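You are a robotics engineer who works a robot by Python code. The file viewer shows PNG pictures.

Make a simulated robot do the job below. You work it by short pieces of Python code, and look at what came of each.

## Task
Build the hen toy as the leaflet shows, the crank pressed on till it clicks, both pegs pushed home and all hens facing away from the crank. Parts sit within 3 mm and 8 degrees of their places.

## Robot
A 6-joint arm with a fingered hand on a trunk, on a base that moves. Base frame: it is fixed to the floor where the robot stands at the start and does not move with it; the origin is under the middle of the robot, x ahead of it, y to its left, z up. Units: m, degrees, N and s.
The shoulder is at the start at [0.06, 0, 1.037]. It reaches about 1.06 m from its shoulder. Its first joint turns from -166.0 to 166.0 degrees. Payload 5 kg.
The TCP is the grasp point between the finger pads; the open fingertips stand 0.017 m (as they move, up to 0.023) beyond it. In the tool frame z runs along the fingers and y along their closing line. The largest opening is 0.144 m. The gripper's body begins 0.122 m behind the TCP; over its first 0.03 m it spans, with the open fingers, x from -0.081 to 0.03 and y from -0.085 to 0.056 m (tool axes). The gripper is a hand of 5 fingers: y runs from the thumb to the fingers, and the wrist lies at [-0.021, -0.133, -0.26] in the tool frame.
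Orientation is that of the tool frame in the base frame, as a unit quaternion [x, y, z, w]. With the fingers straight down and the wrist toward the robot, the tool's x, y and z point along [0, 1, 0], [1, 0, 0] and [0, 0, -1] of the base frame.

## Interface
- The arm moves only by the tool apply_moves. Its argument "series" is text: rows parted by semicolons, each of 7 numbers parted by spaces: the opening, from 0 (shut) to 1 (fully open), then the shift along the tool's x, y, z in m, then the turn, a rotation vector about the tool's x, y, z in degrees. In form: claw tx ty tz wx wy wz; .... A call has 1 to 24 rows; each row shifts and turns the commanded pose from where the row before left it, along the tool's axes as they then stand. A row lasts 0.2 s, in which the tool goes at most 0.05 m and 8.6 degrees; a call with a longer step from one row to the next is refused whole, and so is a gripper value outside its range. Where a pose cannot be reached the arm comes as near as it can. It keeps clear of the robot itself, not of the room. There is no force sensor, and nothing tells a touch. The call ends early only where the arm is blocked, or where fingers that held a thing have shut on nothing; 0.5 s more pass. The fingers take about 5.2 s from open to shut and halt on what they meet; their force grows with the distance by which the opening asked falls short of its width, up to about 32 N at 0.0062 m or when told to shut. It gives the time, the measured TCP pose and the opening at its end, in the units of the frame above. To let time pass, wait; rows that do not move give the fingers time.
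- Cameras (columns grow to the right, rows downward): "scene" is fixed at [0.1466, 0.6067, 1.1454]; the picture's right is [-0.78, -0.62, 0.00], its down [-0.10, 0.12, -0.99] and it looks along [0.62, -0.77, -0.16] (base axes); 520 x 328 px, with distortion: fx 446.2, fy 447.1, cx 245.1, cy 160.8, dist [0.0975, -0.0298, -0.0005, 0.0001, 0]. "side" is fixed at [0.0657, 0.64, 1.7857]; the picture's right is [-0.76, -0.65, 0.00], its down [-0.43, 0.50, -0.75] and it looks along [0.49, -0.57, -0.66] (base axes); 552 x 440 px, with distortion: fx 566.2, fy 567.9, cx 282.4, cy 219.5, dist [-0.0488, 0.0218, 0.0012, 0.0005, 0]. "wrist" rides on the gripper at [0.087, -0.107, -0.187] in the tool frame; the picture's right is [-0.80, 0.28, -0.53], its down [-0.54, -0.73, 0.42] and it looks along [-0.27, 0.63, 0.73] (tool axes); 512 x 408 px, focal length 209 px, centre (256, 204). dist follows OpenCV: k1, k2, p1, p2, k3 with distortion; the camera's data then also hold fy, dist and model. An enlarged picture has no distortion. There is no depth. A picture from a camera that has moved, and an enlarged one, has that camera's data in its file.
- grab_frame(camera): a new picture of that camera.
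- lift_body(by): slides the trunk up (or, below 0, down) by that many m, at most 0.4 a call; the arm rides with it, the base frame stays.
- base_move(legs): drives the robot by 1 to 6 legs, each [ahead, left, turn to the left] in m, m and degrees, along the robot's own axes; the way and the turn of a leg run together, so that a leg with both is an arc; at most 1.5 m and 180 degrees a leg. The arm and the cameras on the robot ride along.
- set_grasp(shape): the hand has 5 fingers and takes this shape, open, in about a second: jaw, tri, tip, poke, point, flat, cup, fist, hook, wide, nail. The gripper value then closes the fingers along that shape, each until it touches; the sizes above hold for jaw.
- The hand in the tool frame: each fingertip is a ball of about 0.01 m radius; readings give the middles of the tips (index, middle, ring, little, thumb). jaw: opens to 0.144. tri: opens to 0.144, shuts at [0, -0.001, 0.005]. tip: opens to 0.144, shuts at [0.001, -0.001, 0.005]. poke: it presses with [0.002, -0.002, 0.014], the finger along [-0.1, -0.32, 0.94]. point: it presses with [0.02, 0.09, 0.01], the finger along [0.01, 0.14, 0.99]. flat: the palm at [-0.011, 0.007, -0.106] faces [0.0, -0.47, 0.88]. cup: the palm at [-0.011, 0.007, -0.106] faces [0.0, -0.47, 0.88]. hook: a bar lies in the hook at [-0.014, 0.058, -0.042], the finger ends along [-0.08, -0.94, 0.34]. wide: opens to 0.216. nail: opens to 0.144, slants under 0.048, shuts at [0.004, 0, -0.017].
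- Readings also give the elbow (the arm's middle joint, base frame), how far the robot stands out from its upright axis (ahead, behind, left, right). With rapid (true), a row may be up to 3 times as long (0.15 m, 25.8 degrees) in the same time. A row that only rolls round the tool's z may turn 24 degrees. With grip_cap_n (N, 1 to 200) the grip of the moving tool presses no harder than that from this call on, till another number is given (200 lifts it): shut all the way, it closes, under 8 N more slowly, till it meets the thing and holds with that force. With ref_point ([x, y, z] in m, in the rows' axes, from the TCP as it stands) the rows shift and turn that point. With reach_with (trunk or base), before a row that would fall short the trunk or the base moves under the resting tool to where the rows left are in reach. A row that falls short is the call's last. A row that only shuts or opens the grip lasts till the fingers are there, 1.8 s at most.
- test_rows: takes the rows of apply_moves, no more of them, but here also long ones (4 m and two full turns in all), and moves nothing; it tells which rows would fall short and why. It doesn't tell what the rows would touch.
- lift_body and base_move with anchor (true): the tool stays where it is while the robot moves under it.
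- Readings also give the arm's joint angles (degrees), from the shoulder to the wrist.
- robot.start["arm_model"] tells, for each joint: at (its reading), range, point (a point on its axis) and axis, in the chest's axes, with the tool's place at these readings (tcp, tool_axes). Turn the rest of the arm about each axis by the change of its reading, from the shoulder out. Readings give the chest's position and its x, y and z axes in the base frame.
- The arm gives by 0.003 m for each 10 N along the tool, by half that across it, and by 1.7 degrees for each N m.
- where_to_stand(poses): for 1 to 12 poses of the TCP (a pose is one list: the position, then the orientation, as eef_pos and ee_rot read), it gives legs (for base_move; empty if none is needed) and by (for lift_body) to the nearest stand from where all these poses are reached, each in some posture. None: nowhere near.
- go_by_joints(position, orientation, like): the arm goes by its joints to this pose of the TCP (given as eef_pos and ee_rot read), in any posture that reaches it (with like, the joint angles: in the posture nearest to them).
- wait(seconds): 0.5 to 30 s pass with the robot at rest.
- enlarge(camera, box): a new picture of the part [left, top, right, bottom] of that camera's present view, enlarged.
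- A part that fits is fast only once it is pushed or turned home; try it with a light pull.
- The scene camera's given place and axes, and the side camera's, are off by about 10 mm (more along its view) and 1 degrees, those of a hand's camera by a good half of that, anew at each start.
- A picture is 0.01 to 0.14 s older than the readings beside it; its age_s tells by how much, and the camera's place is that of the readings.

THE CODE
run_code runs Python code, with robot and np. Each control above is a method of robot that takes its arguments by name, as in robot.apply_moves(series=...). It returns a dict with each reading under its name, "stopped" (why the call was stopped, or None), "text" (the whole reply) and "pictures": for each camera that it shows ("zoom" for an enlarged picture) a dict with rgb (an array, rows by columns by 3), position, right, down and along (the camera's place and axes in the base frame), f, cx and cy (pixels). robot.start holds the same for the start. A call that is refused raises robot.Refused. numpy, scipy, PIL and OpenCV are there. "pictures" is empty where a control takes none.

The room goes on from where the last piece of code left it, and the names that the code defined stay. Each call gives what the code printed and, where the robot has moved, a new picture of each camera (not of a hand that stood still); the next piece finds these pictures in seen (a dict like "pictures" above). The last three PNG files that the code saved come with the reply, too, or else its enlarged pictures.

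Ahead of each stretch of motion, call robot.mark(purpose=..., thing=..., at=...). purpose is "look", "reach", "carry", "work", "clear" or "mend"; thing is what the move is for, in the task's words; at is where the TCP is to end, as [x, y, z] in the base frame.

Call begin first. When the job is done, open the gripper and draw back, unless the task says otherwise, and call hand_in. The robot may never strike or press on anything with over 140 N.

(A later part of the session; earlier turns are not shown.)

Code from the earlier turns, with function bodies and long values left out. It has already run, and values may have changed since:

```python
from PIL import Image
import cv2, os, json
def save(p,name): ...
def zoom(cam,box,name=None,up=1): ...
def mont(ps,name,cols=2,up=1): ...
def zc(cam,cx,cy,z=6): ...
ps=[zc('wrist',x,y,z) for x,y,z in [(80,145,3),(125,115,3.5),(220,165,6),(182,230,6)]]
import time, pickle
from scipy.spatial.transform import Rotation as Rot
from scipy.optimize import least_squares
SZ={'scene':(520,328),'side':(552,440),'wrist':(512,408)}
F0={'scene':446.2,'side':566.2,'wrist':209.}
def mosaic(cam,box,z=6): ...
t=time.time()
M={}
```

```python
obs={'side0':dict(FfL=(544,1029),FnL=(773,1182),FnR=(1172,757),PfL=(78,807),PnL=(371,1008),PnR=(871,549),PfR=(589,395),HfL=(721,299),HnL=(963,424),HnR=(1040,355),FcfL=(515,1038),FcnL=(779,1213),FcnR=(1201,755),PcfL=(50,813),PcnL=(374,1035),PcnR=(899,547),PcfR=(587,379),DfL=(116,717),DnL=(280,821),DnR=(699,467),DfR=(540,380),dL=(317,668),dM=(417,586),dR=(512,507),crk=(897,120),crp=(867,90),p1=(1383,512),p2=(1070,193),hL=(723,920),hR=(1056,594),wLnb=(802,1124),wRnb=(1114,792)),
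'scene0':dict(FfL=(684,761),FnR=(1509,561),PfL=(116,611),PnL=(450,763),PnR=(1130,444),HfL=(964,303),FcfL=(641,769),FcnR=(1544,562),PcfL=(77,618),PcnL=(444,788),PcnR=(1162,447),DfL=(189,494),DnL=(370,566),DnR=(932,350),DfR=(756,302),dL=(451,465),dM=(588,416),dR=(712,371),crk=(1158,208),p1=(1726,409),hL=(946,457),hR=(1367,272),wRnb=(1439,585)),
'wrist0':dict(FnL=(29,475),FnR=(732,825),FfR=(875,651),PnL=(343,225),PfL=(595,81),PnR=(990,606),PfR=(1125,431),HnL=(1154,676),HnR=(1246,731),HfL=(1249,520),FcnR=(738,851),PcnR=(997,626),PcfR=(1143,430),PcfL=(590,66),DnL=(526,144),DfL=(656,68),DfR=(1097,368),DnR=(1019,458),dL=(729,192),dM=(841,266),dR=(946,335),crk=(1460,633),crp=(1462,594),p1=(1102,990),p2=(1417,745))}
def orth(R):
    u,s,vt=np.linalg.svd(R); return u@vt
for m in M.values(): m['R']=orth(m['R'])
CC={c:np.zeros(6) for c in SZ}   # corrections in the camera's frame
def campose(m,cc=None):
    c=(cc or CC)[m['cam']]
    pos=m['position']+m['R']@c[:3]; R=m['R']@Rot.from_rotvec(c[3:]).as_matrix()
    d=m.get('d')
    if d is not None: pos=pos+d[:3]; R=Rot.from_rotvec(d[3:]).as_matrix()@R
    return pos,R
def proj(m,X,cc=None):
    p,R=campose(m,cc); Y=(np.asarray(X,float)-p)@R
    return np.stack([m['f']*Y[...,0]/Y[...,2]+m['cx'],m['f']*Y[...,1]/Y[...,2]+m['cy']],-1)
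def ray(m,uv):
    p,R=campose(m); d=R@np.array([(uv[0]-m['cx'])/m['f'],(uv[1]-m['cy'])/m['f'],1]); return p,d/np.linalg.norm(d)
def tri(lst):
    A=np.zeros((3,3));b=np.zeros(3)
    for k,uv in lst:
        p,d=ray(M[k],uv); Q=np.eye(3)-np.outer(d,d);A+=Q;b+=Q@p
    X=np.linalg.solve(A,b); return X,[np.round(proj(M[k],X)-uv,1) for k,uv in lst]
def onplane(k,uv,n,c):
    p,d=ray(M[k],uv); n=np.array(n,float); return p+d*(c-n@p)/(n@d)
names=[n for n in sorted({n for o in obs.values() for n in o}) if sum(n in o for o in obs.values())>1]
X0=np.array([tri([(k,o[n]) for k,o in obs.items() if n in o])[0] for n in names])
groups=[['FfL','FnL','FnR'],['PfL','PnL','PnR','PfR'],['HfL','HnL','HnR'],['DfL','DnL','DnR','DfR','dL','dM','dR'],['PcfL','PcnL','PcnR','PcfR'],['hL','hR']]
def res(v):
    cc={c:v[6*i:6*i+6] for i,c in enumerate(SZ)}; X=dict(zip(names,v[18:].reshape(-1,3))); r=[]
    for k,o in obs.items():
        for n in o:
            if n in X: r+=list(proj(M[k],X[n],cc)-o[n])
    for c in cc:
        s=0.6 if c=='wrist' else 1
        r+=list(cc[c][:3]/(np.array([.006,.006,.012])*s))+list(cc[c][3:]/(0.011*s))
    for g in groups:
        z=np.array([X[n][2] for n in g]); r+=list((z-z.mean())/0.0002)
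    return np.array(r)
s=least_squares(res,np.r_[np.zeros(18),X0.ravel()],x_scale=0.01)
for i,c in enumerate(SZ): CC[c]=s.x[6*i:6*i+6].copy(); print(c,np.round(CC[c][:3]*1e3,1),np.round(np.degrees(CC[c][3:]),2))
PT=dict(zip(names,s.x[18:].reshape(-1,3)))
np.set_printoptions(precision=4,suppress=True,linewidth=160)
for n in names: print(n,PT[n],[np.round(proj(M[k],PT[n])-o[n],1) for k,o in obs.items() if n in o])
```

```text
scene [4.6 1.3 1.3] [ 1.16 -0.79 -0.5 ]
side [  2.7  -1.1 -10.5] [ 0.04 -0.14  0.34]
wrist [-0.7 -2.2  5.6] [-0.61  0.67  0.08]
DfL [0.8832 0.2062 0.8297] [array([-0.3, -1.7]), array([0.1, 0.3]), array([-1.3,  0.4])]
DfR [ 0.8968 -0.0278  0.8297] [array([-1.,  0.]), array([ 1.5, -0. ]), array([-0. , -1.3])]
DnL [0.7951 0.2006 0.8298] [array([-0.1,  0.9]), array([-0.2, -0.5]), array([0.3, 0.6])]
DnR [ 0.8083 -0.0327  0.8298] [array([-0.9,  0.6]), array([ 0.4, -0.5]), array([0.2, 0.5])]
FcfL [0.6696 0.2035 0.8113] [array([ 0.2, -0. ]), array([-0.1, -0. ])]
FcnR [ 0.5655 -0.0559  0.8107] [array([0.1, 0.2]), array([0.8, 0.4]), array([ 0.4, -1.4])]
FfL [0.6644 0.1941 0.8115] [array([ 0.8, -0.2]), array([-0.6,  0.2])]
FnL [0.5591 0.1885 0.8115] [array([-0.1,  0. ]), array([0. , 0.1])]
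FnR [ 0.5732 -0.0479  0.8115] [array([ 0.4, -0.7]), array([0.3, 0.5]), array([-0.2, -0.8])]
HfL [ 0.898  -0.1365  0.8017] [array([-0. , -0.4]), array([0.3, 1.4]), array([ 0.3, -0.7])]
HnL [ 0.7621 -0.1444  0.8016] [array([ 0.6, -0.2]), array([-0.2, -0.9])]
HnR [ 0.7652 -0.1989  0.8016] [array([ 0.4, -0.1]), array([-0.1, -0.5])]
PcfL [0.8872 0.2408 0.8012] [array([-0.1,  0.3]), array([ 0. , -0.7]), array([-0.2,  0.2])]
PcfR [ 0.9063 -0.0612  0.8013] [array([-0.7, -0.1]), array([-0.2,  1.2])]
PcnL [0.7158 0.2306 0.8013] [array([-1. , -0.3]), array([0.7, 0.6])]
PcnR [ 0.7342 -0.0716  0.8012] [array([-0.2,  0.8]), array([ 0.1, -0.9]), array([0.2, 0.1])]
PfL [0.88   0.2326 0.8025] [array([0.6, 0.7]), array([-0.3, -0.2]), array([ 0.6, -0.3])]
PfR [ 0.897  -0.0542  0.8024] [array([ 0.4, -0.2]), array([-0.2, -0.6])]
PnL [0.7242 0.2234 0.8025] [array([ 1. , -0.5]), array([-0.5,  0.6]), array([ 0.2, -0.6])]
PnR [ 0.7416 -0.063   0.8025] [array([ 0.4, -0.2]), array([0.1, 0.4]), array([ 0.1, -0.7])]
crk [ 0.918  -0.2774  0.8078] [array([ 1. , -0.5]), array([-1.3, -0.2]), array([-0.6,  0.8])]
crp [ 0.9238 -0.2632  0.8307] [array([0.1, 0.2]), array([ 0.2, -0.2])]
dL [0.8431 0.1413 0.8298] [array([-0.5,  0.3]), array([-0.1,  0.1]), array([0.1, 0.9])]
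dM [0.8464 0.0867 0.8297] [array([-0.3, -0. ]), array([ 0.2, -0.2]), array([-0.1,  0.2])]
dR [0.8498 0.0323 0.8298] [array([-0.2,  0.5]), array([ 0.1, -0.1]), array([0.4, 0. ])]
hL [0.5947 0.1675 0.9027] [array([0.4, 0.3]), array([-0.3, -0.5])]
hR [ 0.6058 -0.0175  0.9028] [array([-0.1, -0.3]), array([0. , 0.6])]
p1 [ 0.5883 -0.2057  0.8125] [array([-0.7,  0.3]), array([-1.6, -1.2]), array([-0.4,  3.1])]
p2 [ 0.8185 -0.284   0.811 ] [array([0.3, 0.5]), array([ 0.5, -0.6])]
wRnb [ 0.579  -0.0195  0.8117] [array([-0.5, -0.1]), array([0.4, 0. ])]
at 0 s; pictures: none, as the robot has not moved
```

```python
for a,b in [('FnL','FnR'),('PnL','PnR'),('PfL','PfR'),('DnL','DnR'),('DfL','DfR'),('hL','hR')]:
    d=PT[a]-PT[b]; print(a,b,np.linalg.norm(d),np.degrees(np.arctan2(-d[0],d[1])))
for a,b in [('FfL','FnL'),('PfL','PnL'),('PfR','PnR'),('HfL','HnL'),('DfL','DnL')]:
    d=PT[a]-PT[b]; print(a,b,np.linalg.norm(d),np.degrees(np.arctan2(d[1],d[0])))
TOY=dict(o=np.r_[(PT['FfL']+PT['FnR'])[:2]/2,0.796],yaw=3.43)
def Rz(a): return Rot.from_euler('z',a,degrees=True).as_matrix()
def Rx(a): return Rot.from_euler('x',a,degrees=True).as_matrix()
def Ry(a): return Rot.from_euler('y',a,degrees=True).as_matrix()
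def W(p): return TOY['o']+(np.asarray(p,float)*1e-3)@Rz(TOY['yaw']).T
def T(p): return ((np.asarray(p,float)-TOY['o'])@Rz(TOY['yaw']))*1e3
for n in names: print(n,np.round(T(PT[n]),1),end='; ')
def rect(k,ax,val,ra,rb,s=8,grid=10,gain=1.0,fn=None):
    m=M[k] if isinstance(k,str) else k
    a=np.arange(ra[0],ra[1],np.sign(ra[1]-ra[0])/s);b=np.arange(rb[1],rb[0],-np.sign(rb[1]-rb[0])/s)
    A,B=np.meshgrid(a,b);C=np.full_like(A,val)
    P=np.stack({'v':(A,C,B),'u':(C,A,B),'w':(B,A,C)}[ax],-1)
    uv=proj(m,(fn or W)(P)).astype(np.float32)
    im=cv2.remap(m['rgb'],uv[...,0],uv[...,1],cv2.INTER_CUBIC)
    im=(255*(im/255.)**(1/gain)).astype(np.uint8); ov=im.copy()
    for g in np.arange(np.ceil(min(ra)/grid)*grid,max(ra),grid):
        x=int(round(abs(g-ra[0])*s)); cv2.line(ov,(x,0),(x,im.shape[0]),(0,255,255),1)
    for g in np.arange(np.ceil(min(rb)/grid)*grid,max(rb),grid):
        y=int(round(abs(rb[1]-g)*s)); cv2.line(ov,(0,y),(im.shape[1],y),(0,255,255),1)
    im=cv2.addWeighted(im,0.7,ov,0.3,0)
    for g in np.arange(np.ceil(min(ra)/grid)*grid,max(ra),grid):
        x=int(round(abs(g-ra[0])*s)); cv2.putText(im,'%g'%g,(x+2,12),0,0.4,(255,255,0),1)
    for g in np.arange(np.ceil(min(rb)/grid)*grid,max(rb),grid):
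        y=int(round(abs(rb[1]-g)*s)); cv2.putText(im,'%g'%g,(2,y-2),0,0.4,(255,255,0),1)
    return im
vL=T(PT['hL'])[1];vR=T(PT['hR'])[1]
mont([rect('scene0','v',vL,(-55,55),(5,125),7,gain=1.5),rect('scene0','v',vR,(-55,55),(5,125),7,gain=1.5),rect('side0','v',vL,(-55,55),(5,125),7,gain=1.5),rect('wrist0','v',-vR,(-55,55),(5,125),7,gain=1.5)],'a.png')
mont([rect(k,'w',33.8,(140,-120),(170,285),6) for k in ['side0','wrist0']],'b.png',cols=1)
```

```text
FnL FnR 0.2367722956545461 3.406008745078028
PnL PnR 0.28697279923630276 3.469922766826241
PfL PfR 0.2872833771830571 3.4008110144950776
DnL DnR 0.23361593158277993 3.236538705296569
DfL DfR 0.23439282777319245 3.3196792874606
hL hR 0.18534173210574786 3.4330375910332775
FfL FnL 0.10544648661853262 3.0633560953724355
PfL PnL 0.1560502760524214 3.373531925179955
PfR PnR 0.15570458311980287 3.2591096940383335
HfL HnL 0.13606177277011516 3.322845075345621
DfL DnL 0.0882971065703422 3.6482260709089047
DfL [271.9 117.   33.7]; DfR [ 271.5 -117.4   33.7]; DnL [183.6 116.7  33.8]; DnR [ 182.9 -117.    33.8]; FcfL [ 58.6 127.1  15.3]; FcnR [ -60.9 -125.6   14.7]; FfL [ 52.8 118.   15.5]; FnL [-52.7 118.7  15.5]; FnR [ -52.8 -118.    15.5]; HfL [ 266.2 -226.     5.7]; HnL [ 130.1 -225.7    5.6]; HnR [ 129.8 -280.3    5.6]; PcfL [278.  151.3   5.2]; PcfR [ 279.  -151.3    5.3]; PcnL [106.2 151.4   5.3]; PcnR [ 106.6 -151.3    5.2]; PfL [270.3 143.6   6.5]; PfR [ 270.1 -143.7    6.4]; PnL [114.2 143.7   6.5]; PnR [ 114.4 -143.3    6.5]; crk [ 277.7 -367.8   11.8]; crp [ 284.3 -354.    34.7]; dL [228.   54.6  33.8]; dM [228.1  -0.   33.7]; dR [228.1 -54.6  33.8]; hL [-18.3  95.7 106.7]; hR [-18.3 -89.7 106.8]; p1 [ -47.1 -276.6   16.5]; p2 [ 178.  -368.4   15. ]; wRnb [-45.2 -90.1  15.7];
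at 0 s; pictures: a.png, b.png
```

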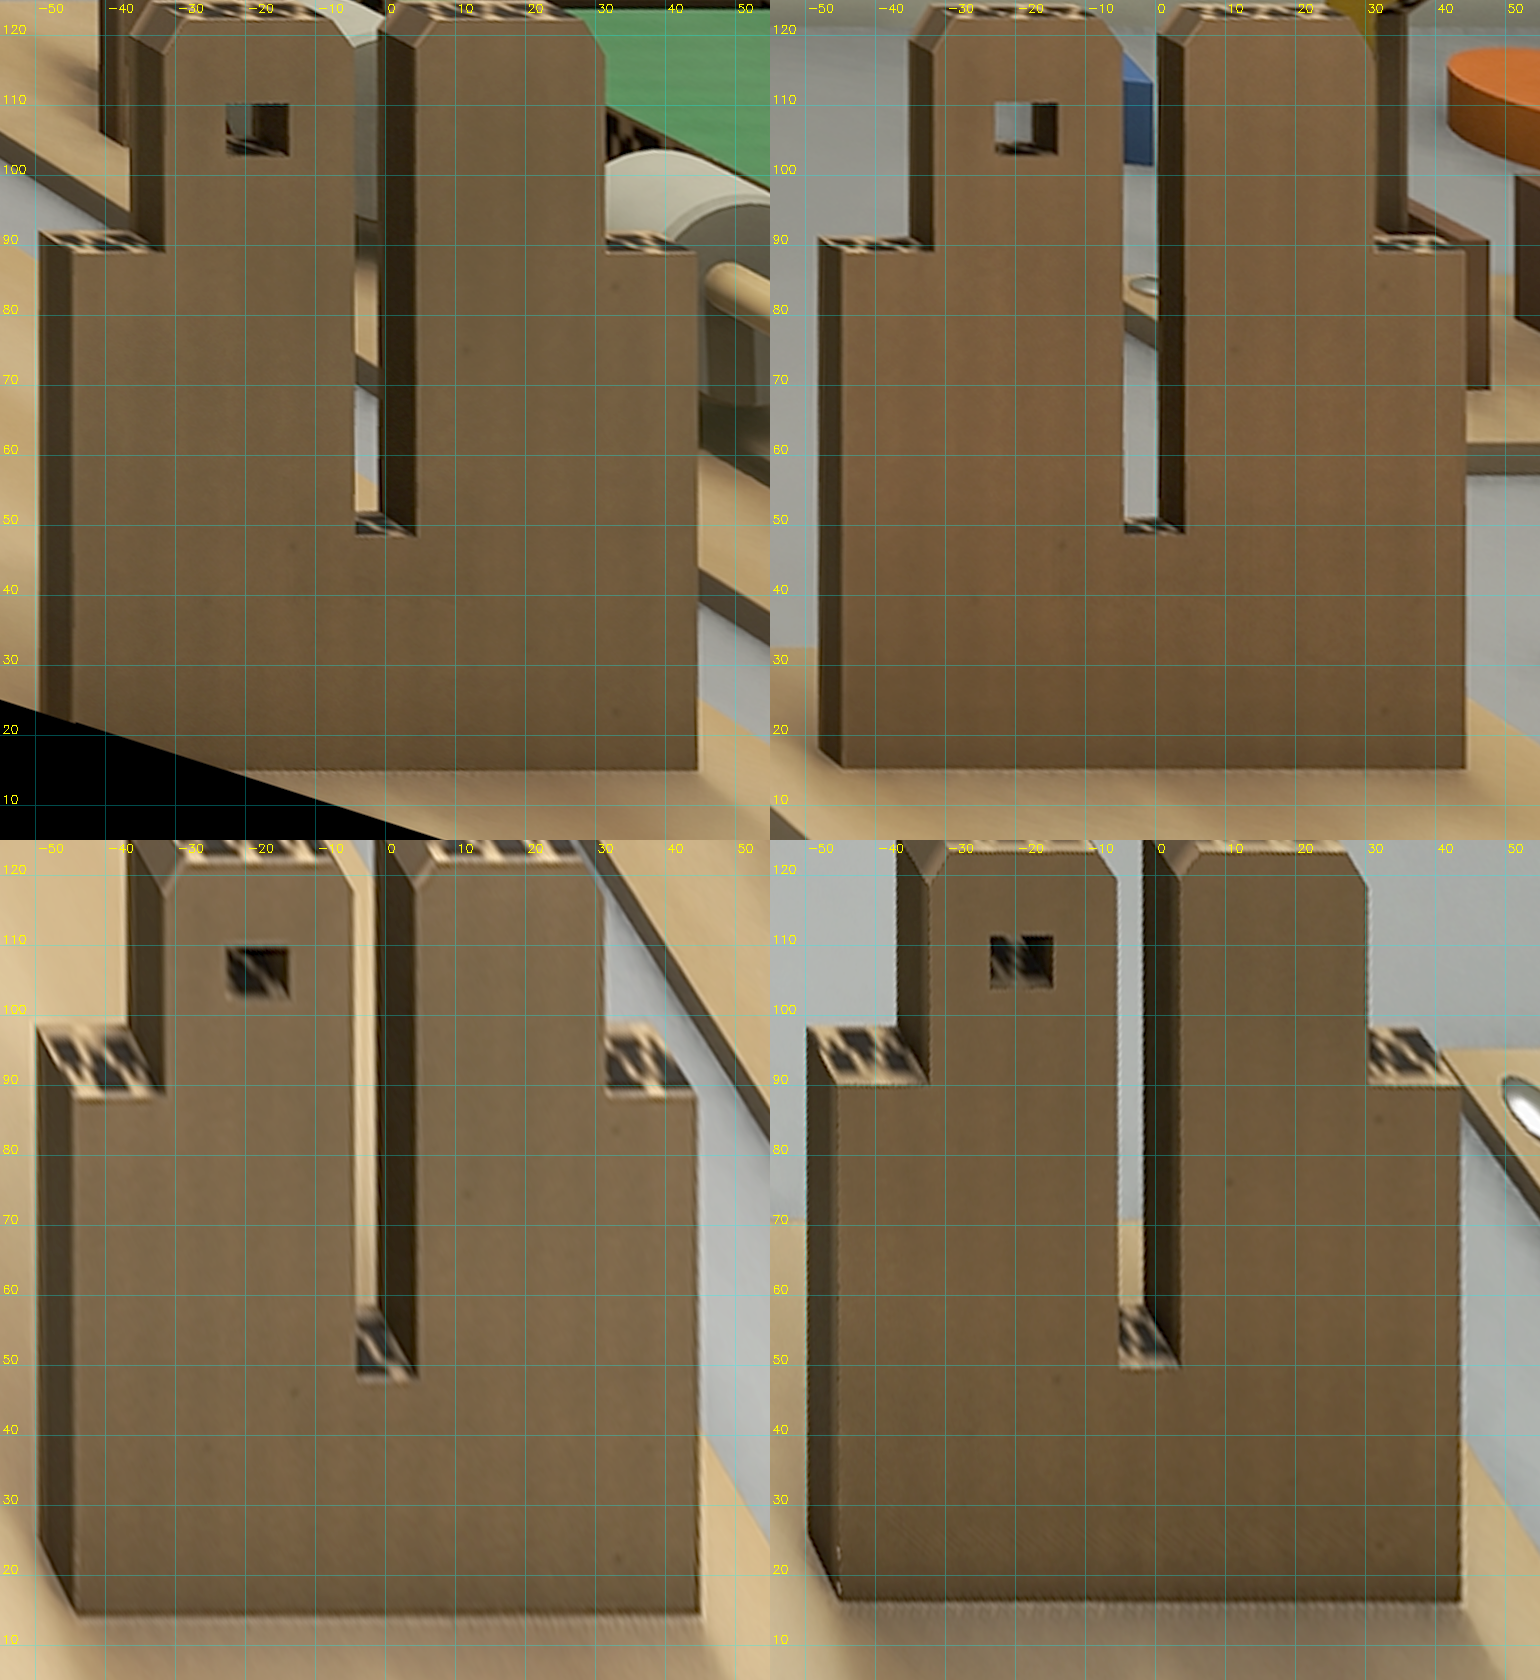

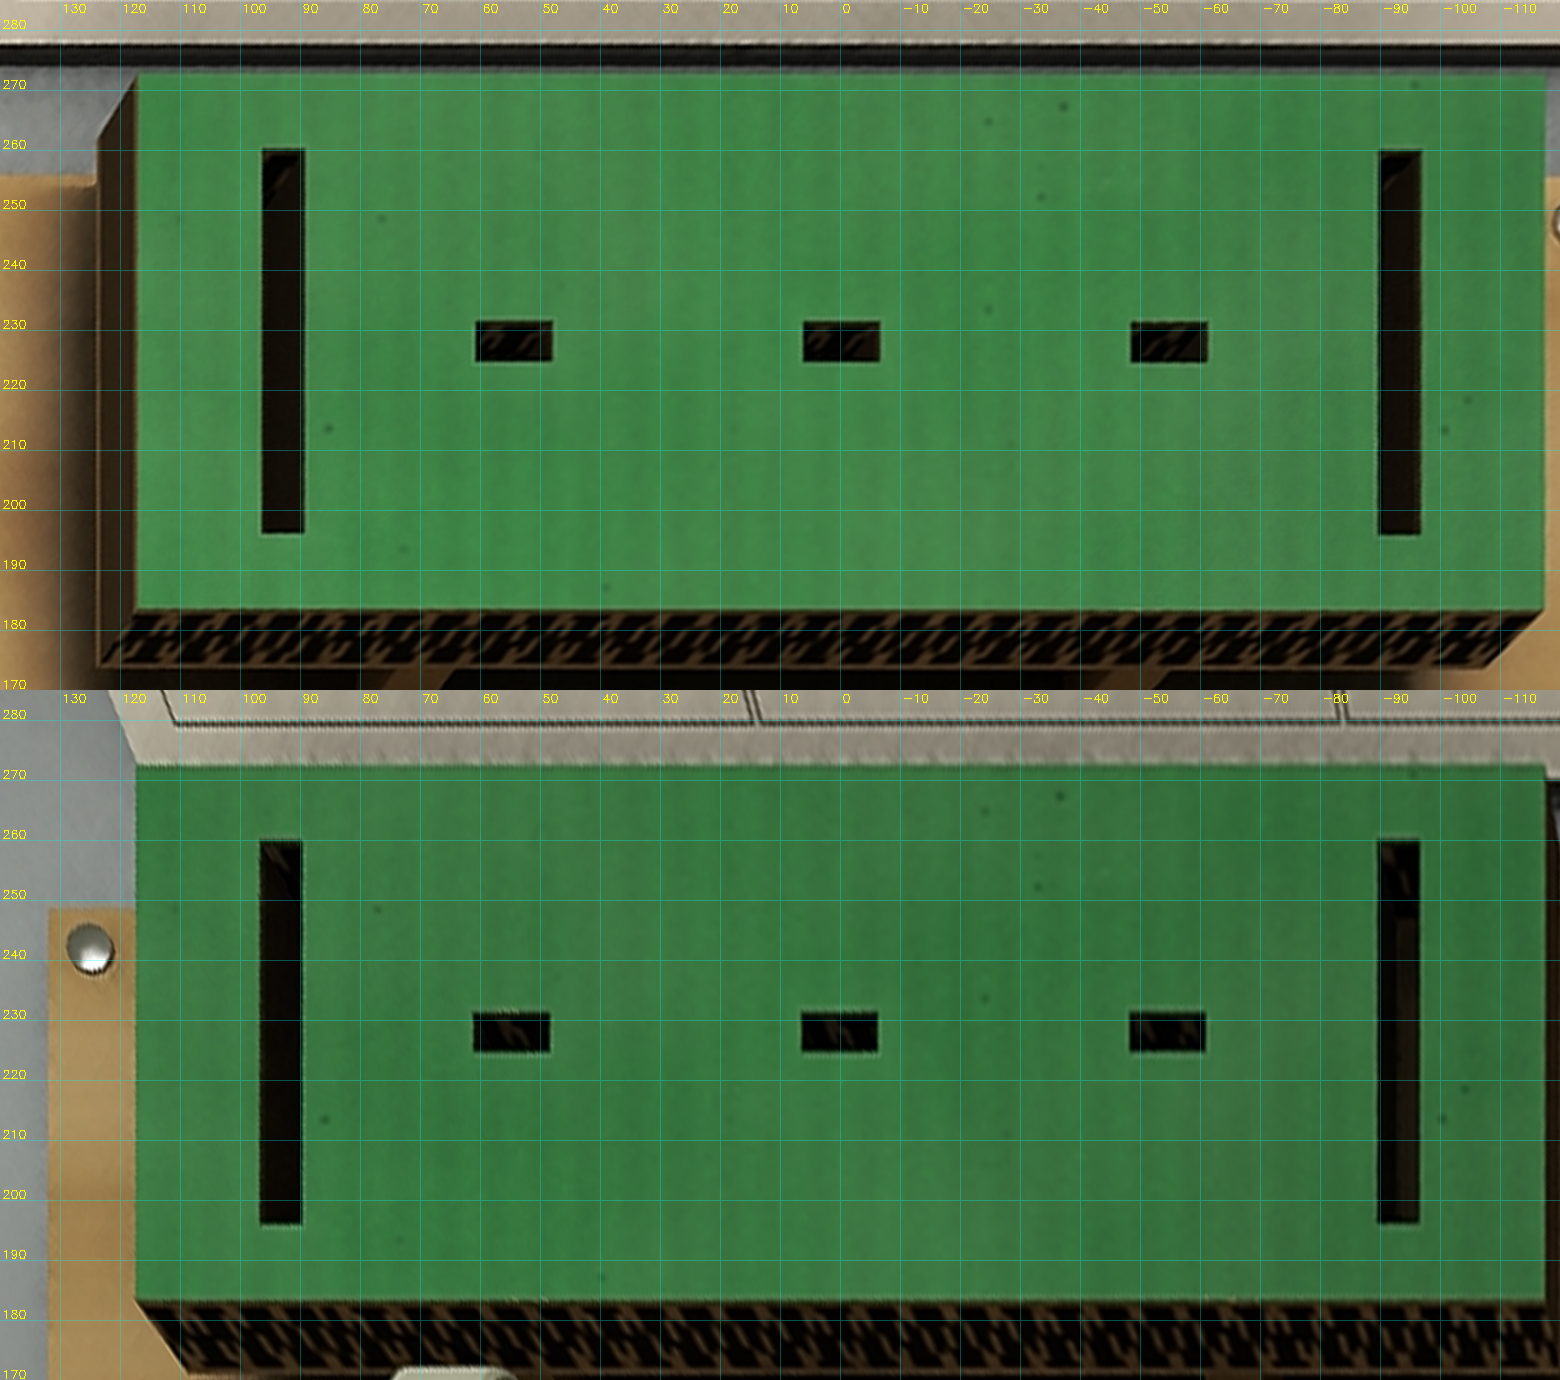

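```python
for nm,l in dict(eyeY=[('side0',(950,220)),('scene0',(1222,111)),('wrist0',(1258,563))],eyeW=[('side0',(859,177)),('scene0',(1122,93)),('wrist0',(1293,502))],eyeR=[('side0',(770,133)),('scene0',(1027,75)),('wrist0',(1325,447))],
  shR=[('side0',(779,505)),('scene0',(1026,369)),('wrist0',(985,510))],shL=[('side0',(379,857)),('scene0',(492,588))],
  lfL=[('side0',(42,759)),('scene0',(86,580))],lfR=[('side0',(751,197)),('scene0',(999,252)),('wrist0',(1363,543))]).items():
    X,e=tri(l); PT[nm]=X; print(nm,np.round(T(X),1),X,e)
def asview(p,cam): return dict(cam=cam,rgb=p['rgb'],f=p['f'],cx=p['cx'],cy=p['cy'],position=np.array(p['position']),R=orth(np.array([p['right'],p['down'],p['along']]).T))
for c in SZ: M[c+'F']=mosaic(c,[0,0,*SZ[c]],z=2)
mont([M['sideF'],M['sceneF']],'c.png',cols=1)
ims=[rect(k,'u',T(PT[e])[0],(-220,-285),(0,115),7,gain=1.5) for k in ['scene0','side0'] for e in ['eyeR','eyeW','eyeY']]
mont(ims,'a.png',cols=3)
mont([rect(k,'w',T(PT['shR'])[2],(125,-135),(120,185),6) for k in ['side0','wrist0']]+[rect(k,'u',T(PT['shR'])[0],(125,-135),(0,65),6) for k in ['scene0']],'b.png',cols=1)
```

```text
eyeY [ 146.1 -239.5  101.6] [ 0.779  -0.1572  0.8976] [array([-0.5, -0.3]), array([0.9, 0.4]), array([-0.1, -0.3])]
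eyeW [ 194.5 -239.3  101.6] [ 0.8272 -0.1541  0.8976] [array([-1.2, -1. ]), array([0.9, 0. ]), array([-0.6,  0.6])]
eyeR [ 243.1 -239.4  101.9] [ 0.8758 -0.1513  0.8979] [array([-1.3, -0.4]), array([ 1. , -0.2]), array([-0.3,  0.5])]
shR [ 141.9 -119.9   34.2] [ 0.7676 -0.038   0.8302] [array([ 0.6, -0.4]), array([-0.3,  0.7]), array([-0.1, -0.4])]
shL [141.8 107.2  34.8] [0.7539 0.1886 0.8308] [array([ 0.3, -0.1]), array([-0.4,  0. ])]
lfL [301.7 134.5   4.6] [0.9119 0.2255 0.8006] [array([ 0.3, -0.1]), array([-0.4,  0.1])]
lfR [ 303.6 -290.2    5. ] [ 0.9392 -0.1984  0.801 ] [array([-1. , -2.6]), array([0.5, 0.6]), array([-1.3,  0.9])]
at 0 s; pictures: c.png, a.png, b.png
```

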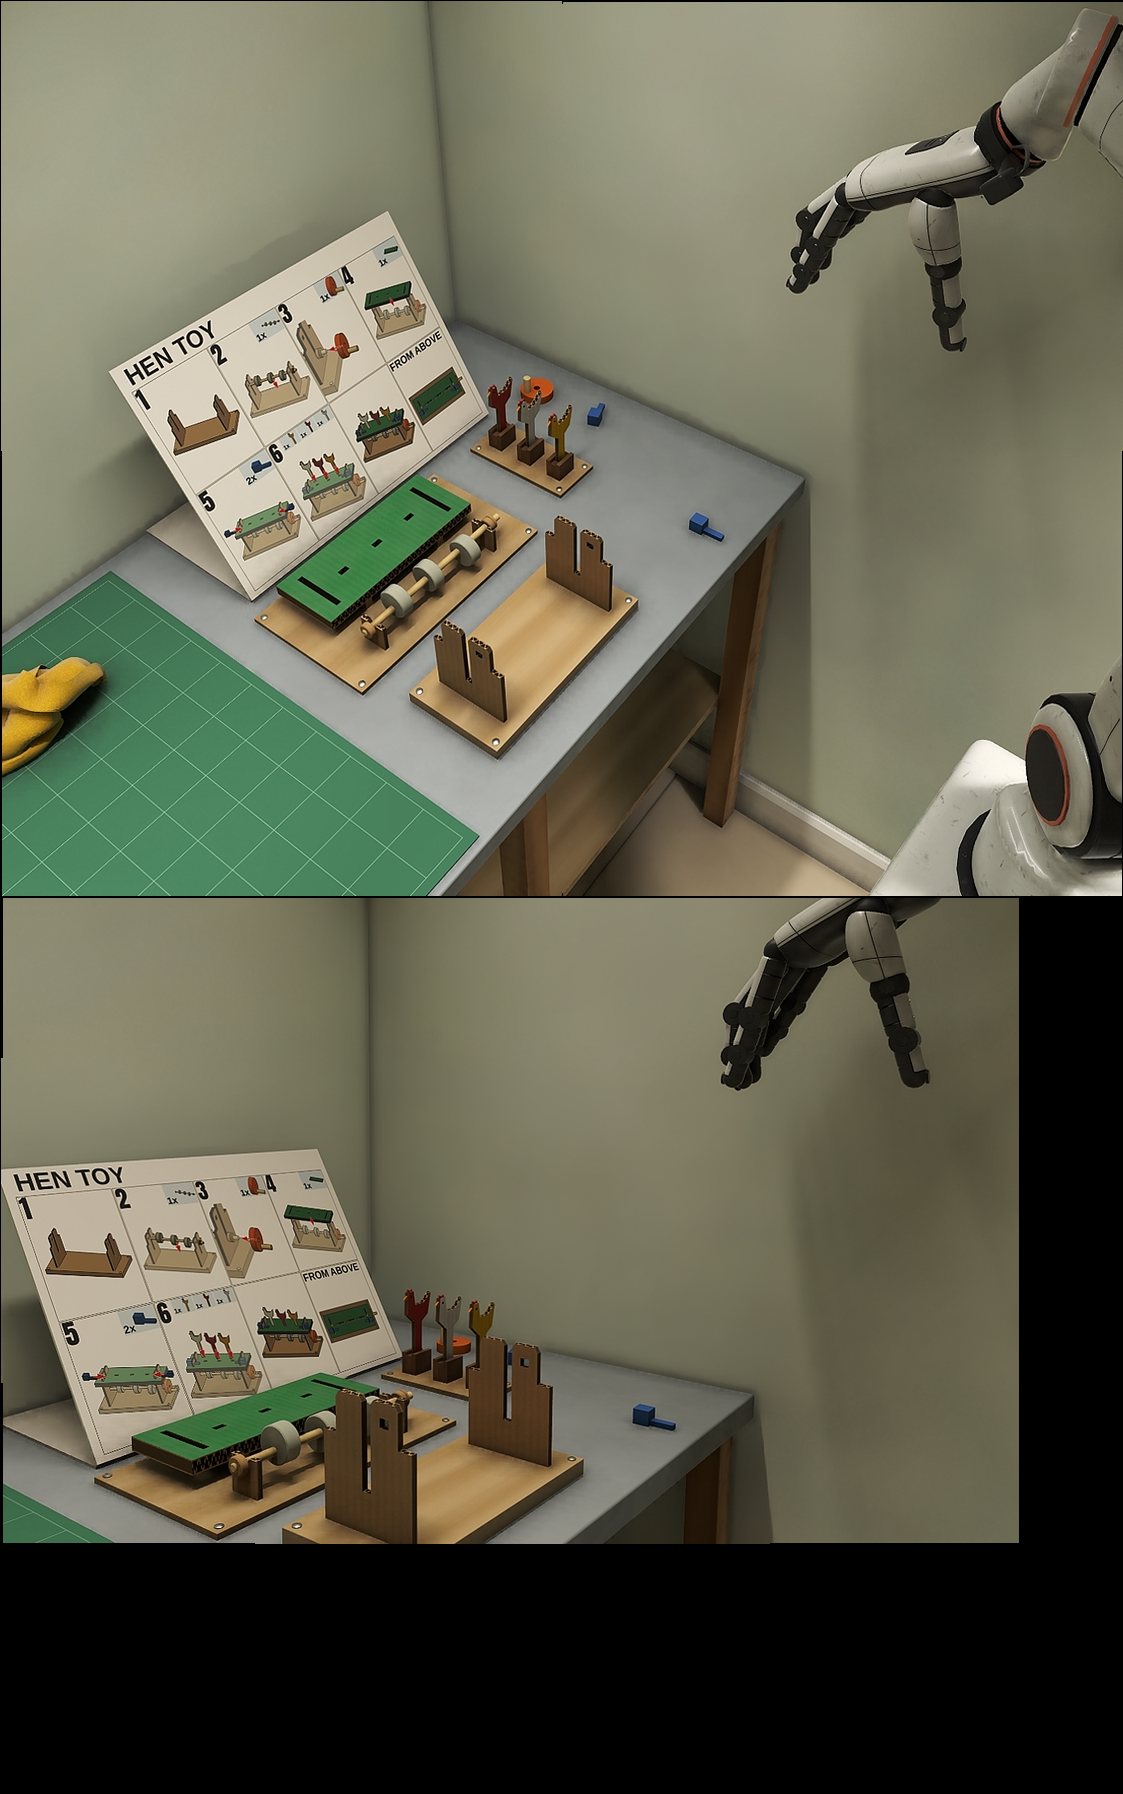

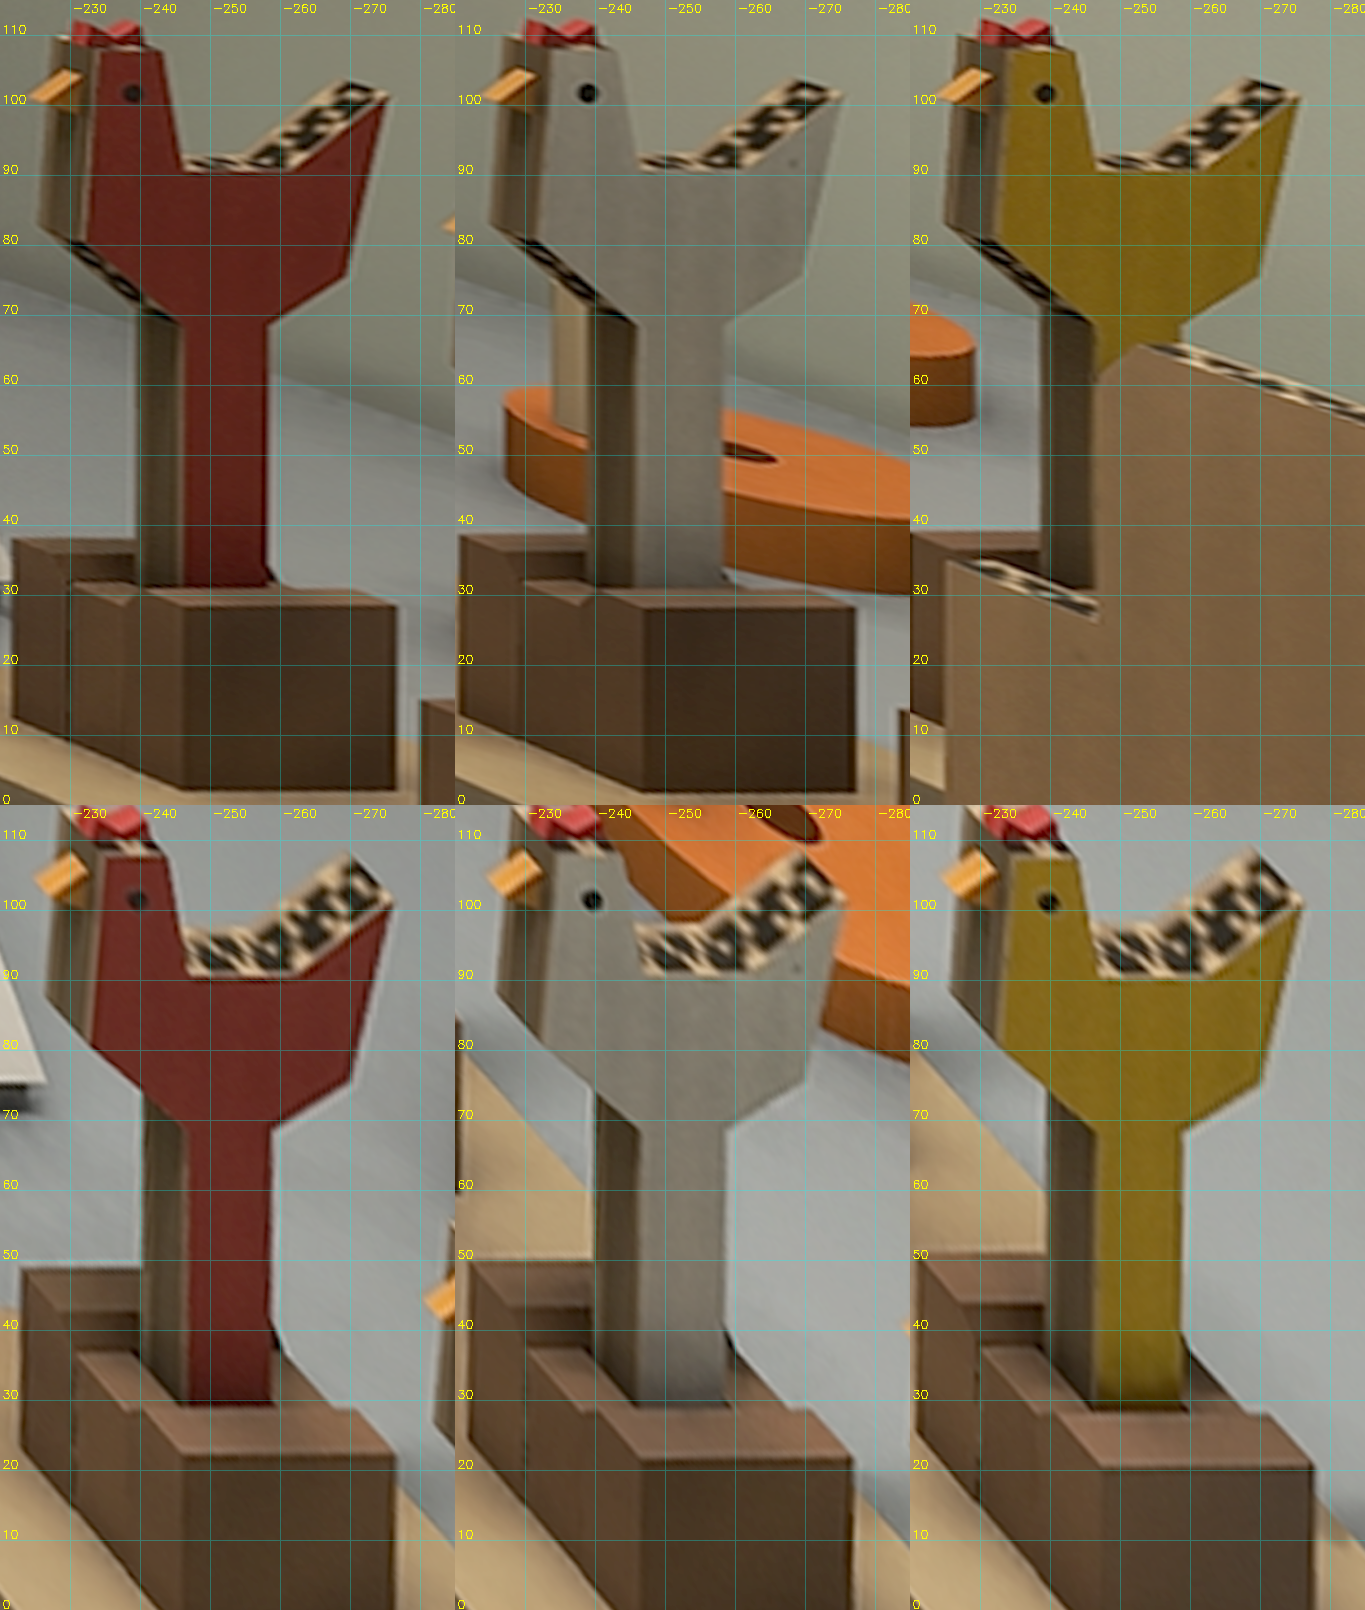

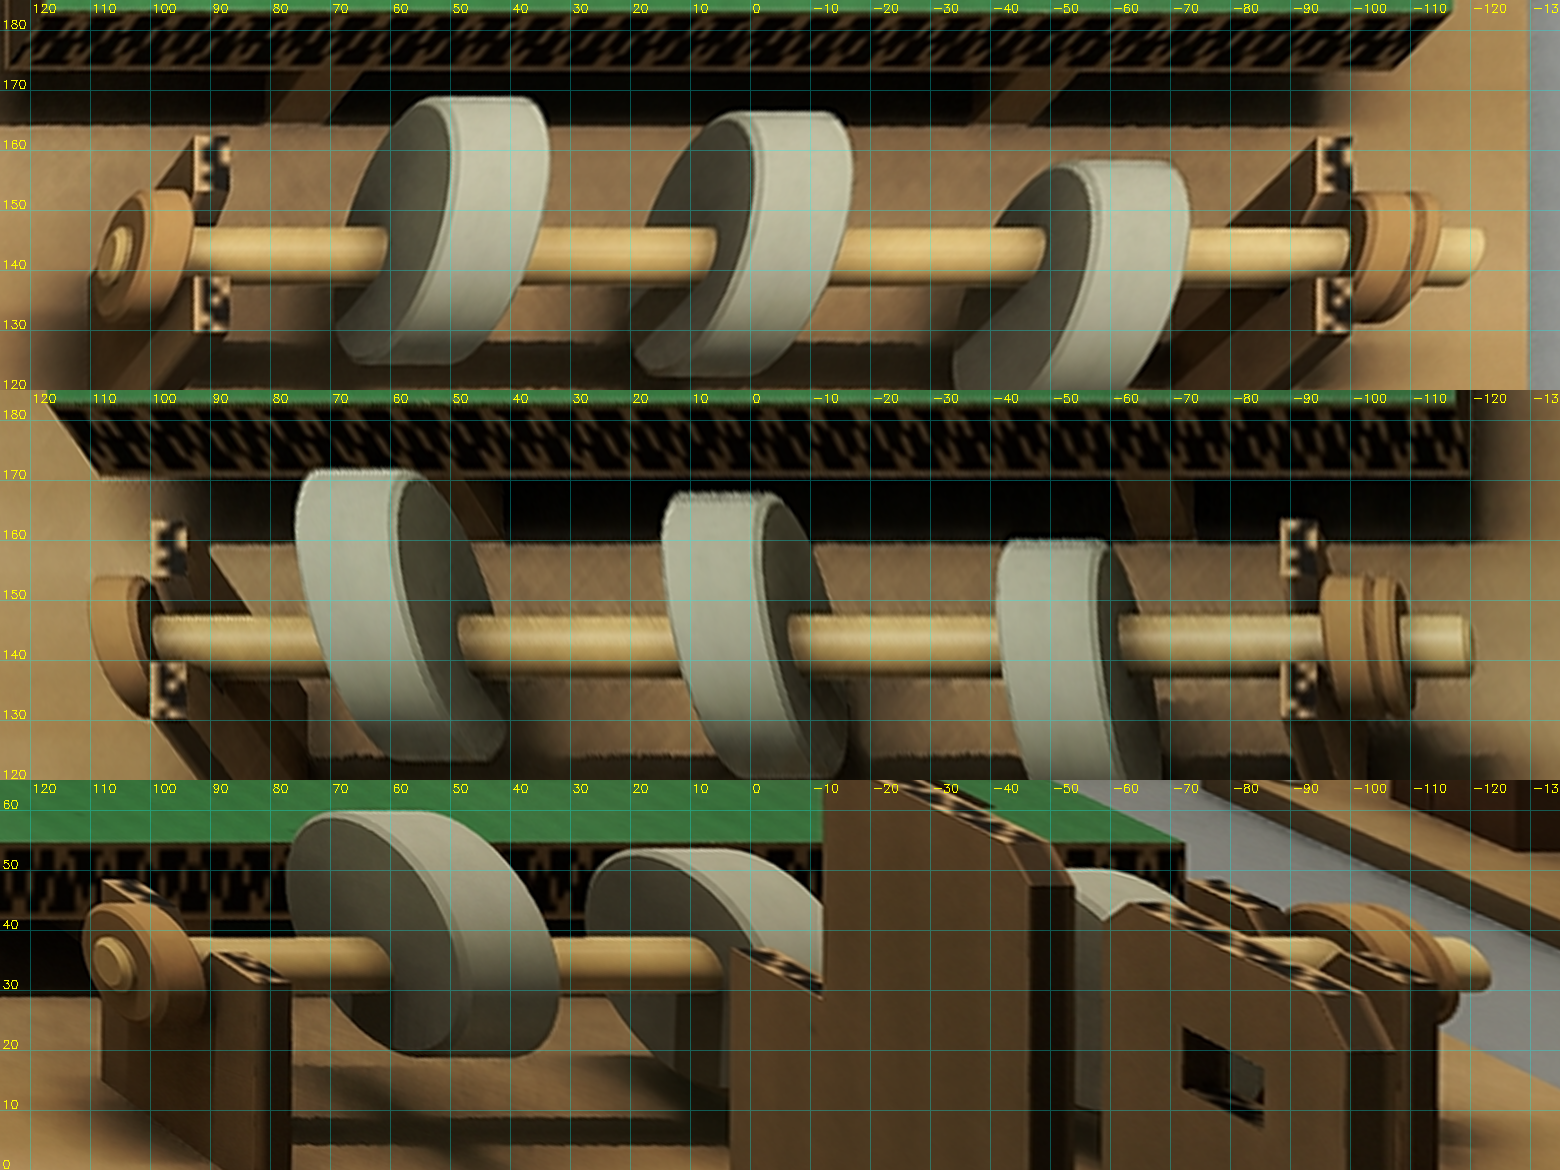

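```python
for nm,l in dict(lfTR=[('sideF',(388,212)),('sceneF',(318,252))],tabNR=[('sideF',(805,478)),('sceneF',(752,496))]).items():
    X,e=tri(l); PT[nm]=X; print(nm,np.round(T(X),1),X,e)
for uv in [(455,322),(440,893),(147,530),(0,625),(600,385)]: print(uv,onplane('sideF',uv,[0,0,1],0.796))
print('corner',onplane('sideF',(440,150),[0,0,1],1.0), tri([('sideF',(440,150)),('sceneF',(370,150))]))
lib=r'''
import numpy as np, cv2
from scipy.ndimage import map_coordinates, gaussian_filter
from scipy.spatial.transform import Rotation as Rot
# a solid: prism of loops (2D) extruded along its third axis; A maps (a,b,c)->object coords
AX={'w':np.eye(3),'v':np.array([[1.,0,0],[0,0,1],[0,1,0]]),'u':np.array([[0.,0,1],[1,0,0],[0,1,0]])}
def rc(a0,a1,b0,b1): return [(a0,b0),(a1,b0),(a1,b1),(a0,b1)]
def prism(ax,loops,c0,c1,use='01s'): return dict(t='p',A=AX[ax],loops=[np.array(l,float) for l in loops],c0=c0,c1=c1,use=use)
def box(u0,u1,v0,v1,w0,w1,use='01s'): return prism('w',[rc(u0,u1,v0,v1)],w0,w1,use)
def cyl(ax,a,b,r,c0,c1,use='01s'): return dict(t='c',A=AX[ax],a=a,b=b,r=r,c0=c0,c1=c1,use=use)
def sample(s,eye,step,plan=None):
    # returns points, tangents in object coords
    e=eye@s['A']; P=[];D=[];pl=[];k=0
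    def seg(p,q):
        nonlocal k
        L=np.linalg.norm(q-p)
        n=plan[k] if plan is not None else int(np.clip(L/step,3,40)); k+=1; pl.append(n)
        t=((np.arange(n)+1)/(n+1))[:,None]; P.append(p+(q-p)*t); D.append(np.tile((q-p)/L,(n,1)))
    if s['t']=='p':
        for l in s['loops']:
            for i in range(len(l)):
                p,q=l[i],l[(i+1)%len(l)]
                if '0' in s['use']: seg(np.array([p[0],p[1],s['c0']]),np.array([q[0],q[1],s['c0']]))
                if '1' in s['use']: seg(np.array([p[0],p[1],s['c1']]),np.array([q[0],q[1],s['c1']]))
                if 's' in s['use']: seg(np.array([p[0],p[1],s['c0']]),np.array([p[0],p[1],s['c1']]))
    else:
        for key,c in (('0',s['c0']),('1',s['c1'])):
            if key in s['use']:
                n=plan[k] if plan is not None else int(np.clip(6.28*s['r']/step,16,60)); k+=1; pl.append(n)
                th=np.arange(n)*2*np.pi/n
                P.append(np.c_[s['a']+s['r']*np.cos(th),s['b']+s['r']*np.sin(th),np.full(n,c)]); D.append(np.c_[-np.sin(th),np.cos(th),np.zeros(n)])
        if 's' in s['use']:
            d=e[:2]-[s['a'],s['b']]; a0=np.arctan2(d[1],d[0]); da=np.arccos(min(1,s['r']/np.linalg.norm(d)))
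            for th in (a0+da,a0-da):
                x,y=s['a']+s['r']*np.cos(th),s['b']+s['r']*np.sin(th); seg(np.array([x,y,s['c0']]),np.array([x,y,s['c1']]))
    if not P: return np.zeros((0,3)),np.zeros((0,3)),pl
    return np.vstack(P)@s['A'].T,np.vstack(D)@s['A'].T,pl
def inloops(loops,q):
    ins=np.zeros(len(q),bool)
    for l in loops:
        for i in range(len(l)):
            p,r=l[i],l[(i+1)%len(l)]
            if p[1]==r[1]: continue
            ins^=((p[1]>q[:,1])!=(r[1]>q[:,1]))&(q[:,0]<p[0]+(q[:,1]-p[1])*(r[0]-p[0])/(r[1]-p[1]))
    return ins
def hits(s,P,eye,eps=0.25):
    if s.get('ghost'): return np.zeros(len(P),bool)
    P=P@s['A']; e=eye@s['A']; d=e-P; L=np.linalg.norm(d,axis=1); d=d/L[:,None]
    loops=s['loops'] if s['t']=='p' else [np.c_[s['a']+s['r']*0.995*np.cos(np.arange(24)*np.pi/12),s['b']+s['r']*0.995*np.sin(np.arange(24)*np.pi/12)]]
    h=np.zeros(len(P),bool)
    with np.errstate(all='ignore'):
        for c in (s['c0'],s['c1']):
            t=(c-P[:,2])/d[:,2]; h|=(t>eps)&(t<L)&inloops(loops,P[:,:2]+t[:,None]*d[:,:2])
        lo,hi=min(s['c0'],s['c1']),max(s['c0'],s['c1'])
        for l in loops:
            for i in range(len(l)):
                p,r=l[i],l[(i+1)%len(l)]; v=r-p; den=d[:,0]*v[1]-d[:,1]*v[0]; w=p-P[:,:2]
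                t=(w[:,0]*v[1]-w[:,1]*v[0])/den; u=(w[:,0]*d[:,1]-w[:,1]*d[:,0])/den; z=P[:,2]+t*d[:,2]
                h|=(t>eps)&(t<L)&(u>=0)&(u<=1)&(z>lo)&(z<hi)
    return h
def findedges(m,uv,n,rad,thr=3.0):
    if 'sm' not in m: m['sm']=gaussian_filter(m['rgb'].astype(np.float32),(0.8,0.8,0))
    t=np.c_[-n[:,1],n[:,0]]; o=np.arange(-rad-1,rad+1.01,0.25); prof=0
    for k in (-2,-1,0,1,2):
        q=uv[:,None,:]+o[None,:,None]*n[:,None,:]+k*t[:,None,:]
        prof=prof+np.stack([map_coordinates(m['sm'][...,c],[q[...,1],q[...,0]],order=1) for c in range(3)],-1)/5
    g=np.linalg.norm(prof[:,4:]-prof[:,:-4],axis=-1); oo=o[2:-2]
    pk=np.zeros_like(g,bool); pk[:,1:-1]=(g[:,1:-1]>=g[:,:-2])&(g[:,1:-1]>g[:,2:])
    sc=g*pk*np.exp(-0.5*(oo/(rad*0.8))**2); i=np.clip(sc.argmax(1),1,len(oo)-2); r=np.arange(len(i))
    a,b,c=g[r,i-1],g[r,i],g[r,i+1]; off=oo[i]+0.25*np.clip(0.5*(a-c)/np.minimum(a-2*b+c,-1e-6),-1,1)
    ok=(sc[r,i]>0)&(b>thr)&(prof.max(-1).min(1)>0.5)
    return off,ok,b
'''
exec(lib)
PR=dict(ox=TOY['o'][0]*1e3,oy=TOY['o'][1]*1e3,oz=796.,yaw=3.43,
 bu=60.5,bv=126.3,bw=15.,wv=92.8,wt=3.,wu=44.6,tu=31.5,su=4.4,sb=48.8,sh=89.2,top=122.2,hu0=-22.8,hu1=-13.8,hw0=103.,hw1=110.4,
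 pu0=106.3,pu1=278.5,pv=151.3,pw=5.2,Hu0=122.,Hu1=274.,Hv0=-288.,Hv1=-218.,Hw=5.2,
 du=44.6,dv=117.4,dt=12.,dsu=32.,dsv=3.5,dhu=3.4,dhv=6.4,dp=54.6,
 sr=4.,sL=107.2,sR=-120.,cr=18.,ct=7.,c0u=0.,c0w=3.,c1u=2.,c1w=-2.,c2u=-3.,c2w=-3.,kr=9.,k0=97.,k1=104.,k2=-107.,k3=-110.,
 ht=3.,hs=6.,hb=-63.5,
 kR=21.,kT=12.,kh=4.2,ke=14.5,kp=4.8,kl=23.,
 gx=8.,gy=8.,gz=16.,gl=26.,gw=4.,g0=0.,g1=7.)
def S_frame(p):
    tp=p['top'];su=p['su'];tu=p['tu'];wu=p['wu']
    half=[(su,p['sb']),(su,tp-3.8),(su+2.6,tp),(tu-2.9,tp),(tu,tp-4.8),(tu,p['sh']),(wu,p['sh']),(wu,p['bw'])]
    out=half+[(-a,b) for a,b in half[::-1]]
    L=[out,rc(p['hu0'],p['hu1'],p['hw0'],p['hw1'])]
    return [prism('v',L,s*p['wv']-p['wt'],s*p['wv']+p['wt']) for s in (1,-1)]+[box(-p['bu'],p['bu'],-p['bv'],p['bv'],0,p['bw'],'1s'),
      box(p['pu0'],p['pu1'],-p['pv'],p['pv'],0,p['pw'],'1'),box(p['Hu0'],p['Hu1'],p['Hv0'],p['Hv1'],0,p['Hw'],'1')]+\
      [box(126,158,s*92.8-3,s*92.8+3,5,39,'') for s in (1,-1)]+[box(u-10.5,u+10.5,-268,-237,5,31.5,'') for u in (149.3,197.7,246.2)]
def S_deck(p):
    L=[rc(-p['du'],p['du'],-p['dv'],p['dv'])]+[rc(-p['dsu'],p['dsu'],s*p['wv']-p['dsv'],s*p['wv']+p['dsv']) for s in (1,-1)]+[rc(-p['dhu'],p['dhu'],s*p['dp']-p['dhv'],s*p['dp']+p['dhv']) for s in (1,0,-1)]
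    return [prism('w',L,-p['dt'],0,'1')]
def S_shaft(p):
    return [cyl('v',0,0,p['sr'],p['sR'],p['k3'],'0s'),cyl('v',0,0,p['sr'],p['k3'],0,'s'),cyl('v',0,0,p['sr'],0,p['sL'],'s')]+[cyl('v',p['c%du'%i],p['c%dw'%i],p['cr'],(1-i)*p['dp']-p['ct'],(1-i)*p['dp']+p['ct']) for i in range(3)]+\
     [cyl('v',0,0,p['kr'],p['k0'],p['k1']),cyl('v',0,0,p['kr'],-p['k1'],-p['k0']),cyl('v',0,0,p['kr'],p['k3'],p['k2'])]
def S_hen(p):  # origin: stem centre at the body's underside
    s=p['hs']
    return [prism('u',[[(s,p['hb']),(s,0),(20.0,12.0),(18.3,39.3),(9.3,39.0),(6.0,21.8),(-9,21.8),(-23.1,33),(-17.1,6.7),(-s,0),(-s,p['hb'])]],-p['ht'],p['ht'])]
def S_crank(p): # origin: centre of the underside
    h=cyl('w',0,0,p['kh'],0,p['kT'],'01'); h['ghost']=1
    return [cyl('w',0,0,p['kR'],0,p['kT']),h,cyl('w',p['ke'],0,p['kp'],p['kT'],p['kT']+p['kl'],'1s')]
def S_peg(p): # origin: centre of the head's underside, shank along +x
    return [box(-p['gx'],p['gx'],-p['gy'],p['gy'],0,p['gz']),box(p['gx'],p['gx']+p['gl'],-p['gw'],p['gw'],p['g0'],p['g1'])]
SH=dict(frame=S_frame,deck=S_deck,shaft=S_shaft,henY=S_hen,henW=S_hen,henR=S_hen,crank=S_crank,peg1=S_peg,peg2=S_peg)
a=T(onplane('side0',(1450,563),[0,0,1],0.803))-T(PT['p1']); b=T(onplane('side0',(1092,168),[0,0,1],0.803))-T(PT['p2']); c=T(PT['crp'])-T(PT['crk'])
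ang=lambda a: np.degrees(np.arctan2(a[1],a[0]))
# object poses in the toy frame (mm)
OB=dict(frame=(np.zeros(3),np.eye(3)),deck=(np.array([228,0,33.8]),np.eye(3)),shaft=(np.array([141.9,0,34.4]),np.eye(3)),
 henY=(np.array([149.2,-252.6,68.8]),np.eye(3)),henW=(np.array([197.6,-252.3,68.8]),np.eye(3)),henR=(np.array([246.2,-252.4,68.8]),np.eye(3)),
 crank=(np.r_[T(PT['crk'])[:2],0],Rz(ang(c))),peg1=(np.r_[T(PT['p1'])[:2],0],Rz(ang(a))),peg2=(np.r_[T(PT['p2'])[:2],0],Rz(ang(b))))
print(a,b,c)
def setToy(): TOY['o']=np.array([PR['ox'],PR['oy'],PR['oz']])*1e-3; TOY['yaw']=PR['yaw']
def vis_samples(m,name,step=2.5,ob=None):
    ob=ob or m.get('OB') or OB
    eye=T(campose(m)[0]); t,R=ob[name]; out=[sample(s,(eye-t)@R,step) for s in SH[name](PR)]
    P=np.vstack([o[0] for o in out])@R.T+t; D=np.vstack([o[1] for o in out])@R.T
    uv=proj(m,W(P)); H,Wd=m['rgb'].shape[:2]; cp,cR=campose(m)
    v=(uv[:,0]>8)&(uv[:,0]<Wd-8)&(uv[:,1]>8)&(uv[:,1]<H-8)&((W(P)-cp)@cR[:,2]>0.02)
    for n2,(t2,R2) in ob.items():
        for s in SH[n2](PR):
            i=np.where(v)[0]
            if len(i): v[i]&=~hits(s,(P[i]-t2)@R2,(eye-t2)@R2)
    if 'mask' in m:
        i=np.where(v)[0]; v[i]&=m['mask'][uv[i,1].astype(int),uv[i,0].astype(int)]==0
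    d=proj(m,W(P+D*0.5))-uv; nn=np.linalg.norm(d,axis=1); n=np.c_[-d[:,1],d[:,0]]/np.maximum(nn,1e-9)[:,None]
    return uv,n,v,[o[2] for o in out]
def overlay(k,objs=None,crop=None,up=1,gain=1.3,step=1.0,ob=None):
    m=M[k]; im=(255*(m['rgb']/255.)**(1/gain)).astype(np.uint8); ob=ob or m.get('OB') or OB
    pts=[]
    for n in objs or ob:
        uv,_,v,_=vis_samples(m,n,step,ob); pts.append(uv[v])
    pts=np.vstack(pts) if pts else np.zeros((0,2))
    if crop=='auto': crop=[max(0,int(pts[:,0].min()-25)),max(0,int(pts[:,1].min()-25)),int(pts[:,0].max()+25),int(pts[:,1].max()+25)]
    if crop is None: crop=[0,0,im.shape[1],im.shape[0]]
    im=im[crop[1]:crop[3],crop[0]:crop[2]]
    if up>20: up=up/max(im.shape[:2])
    im=cv2.resize(im,None,fx=up,fy=up,interpolation=cv2.INTER_CUBIC)
    for q in (pts-crop[:2]+0.5)*up-0.5: cv2.circle(im,(int(q[0]*16),int(q[1]*16)),16,(255,0,255),-1,cv2.LINE_AA,4)
    return im
Image.fromarray(overlay('side0')).save('a.png')
```

```text
lfTR [ 451.  -288.8  267.8] [ 1.0862 -0.1882  1.0638] [array([0. , 0.1]), array([-0.1,  0. ])]
tabNR [-109.9 -434.2    1.9] [ 0.5351 -0.3668  0.7979] [array([-0.8, -0.2]), array([1. , 0.2])]
(455, 322) [ 1.1336 -0.329   0.796 ]
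(440, 893) [0.4936 0.3338 0.796 ]
(147, 530) [1.1094 0.2354 0.796 ]
(0, 625) [1.1068 0.4314 0.796 ]
(600, 385) [ 0.8631 -0.3501  0.796 ]
corner [ 1.2551 -0.4406  1.    ] (array([ 0.9613, -0.1715,  1.1959]), [array([-1.8,  0.1]), array([1.7, 0.1])])
[-33.138   -0.0195  -9.4858] [  8.5834 -28.9193  -7.955 ] [ 6.586  13.7774 22.8951]
at 0 s; pictures: a.png
```

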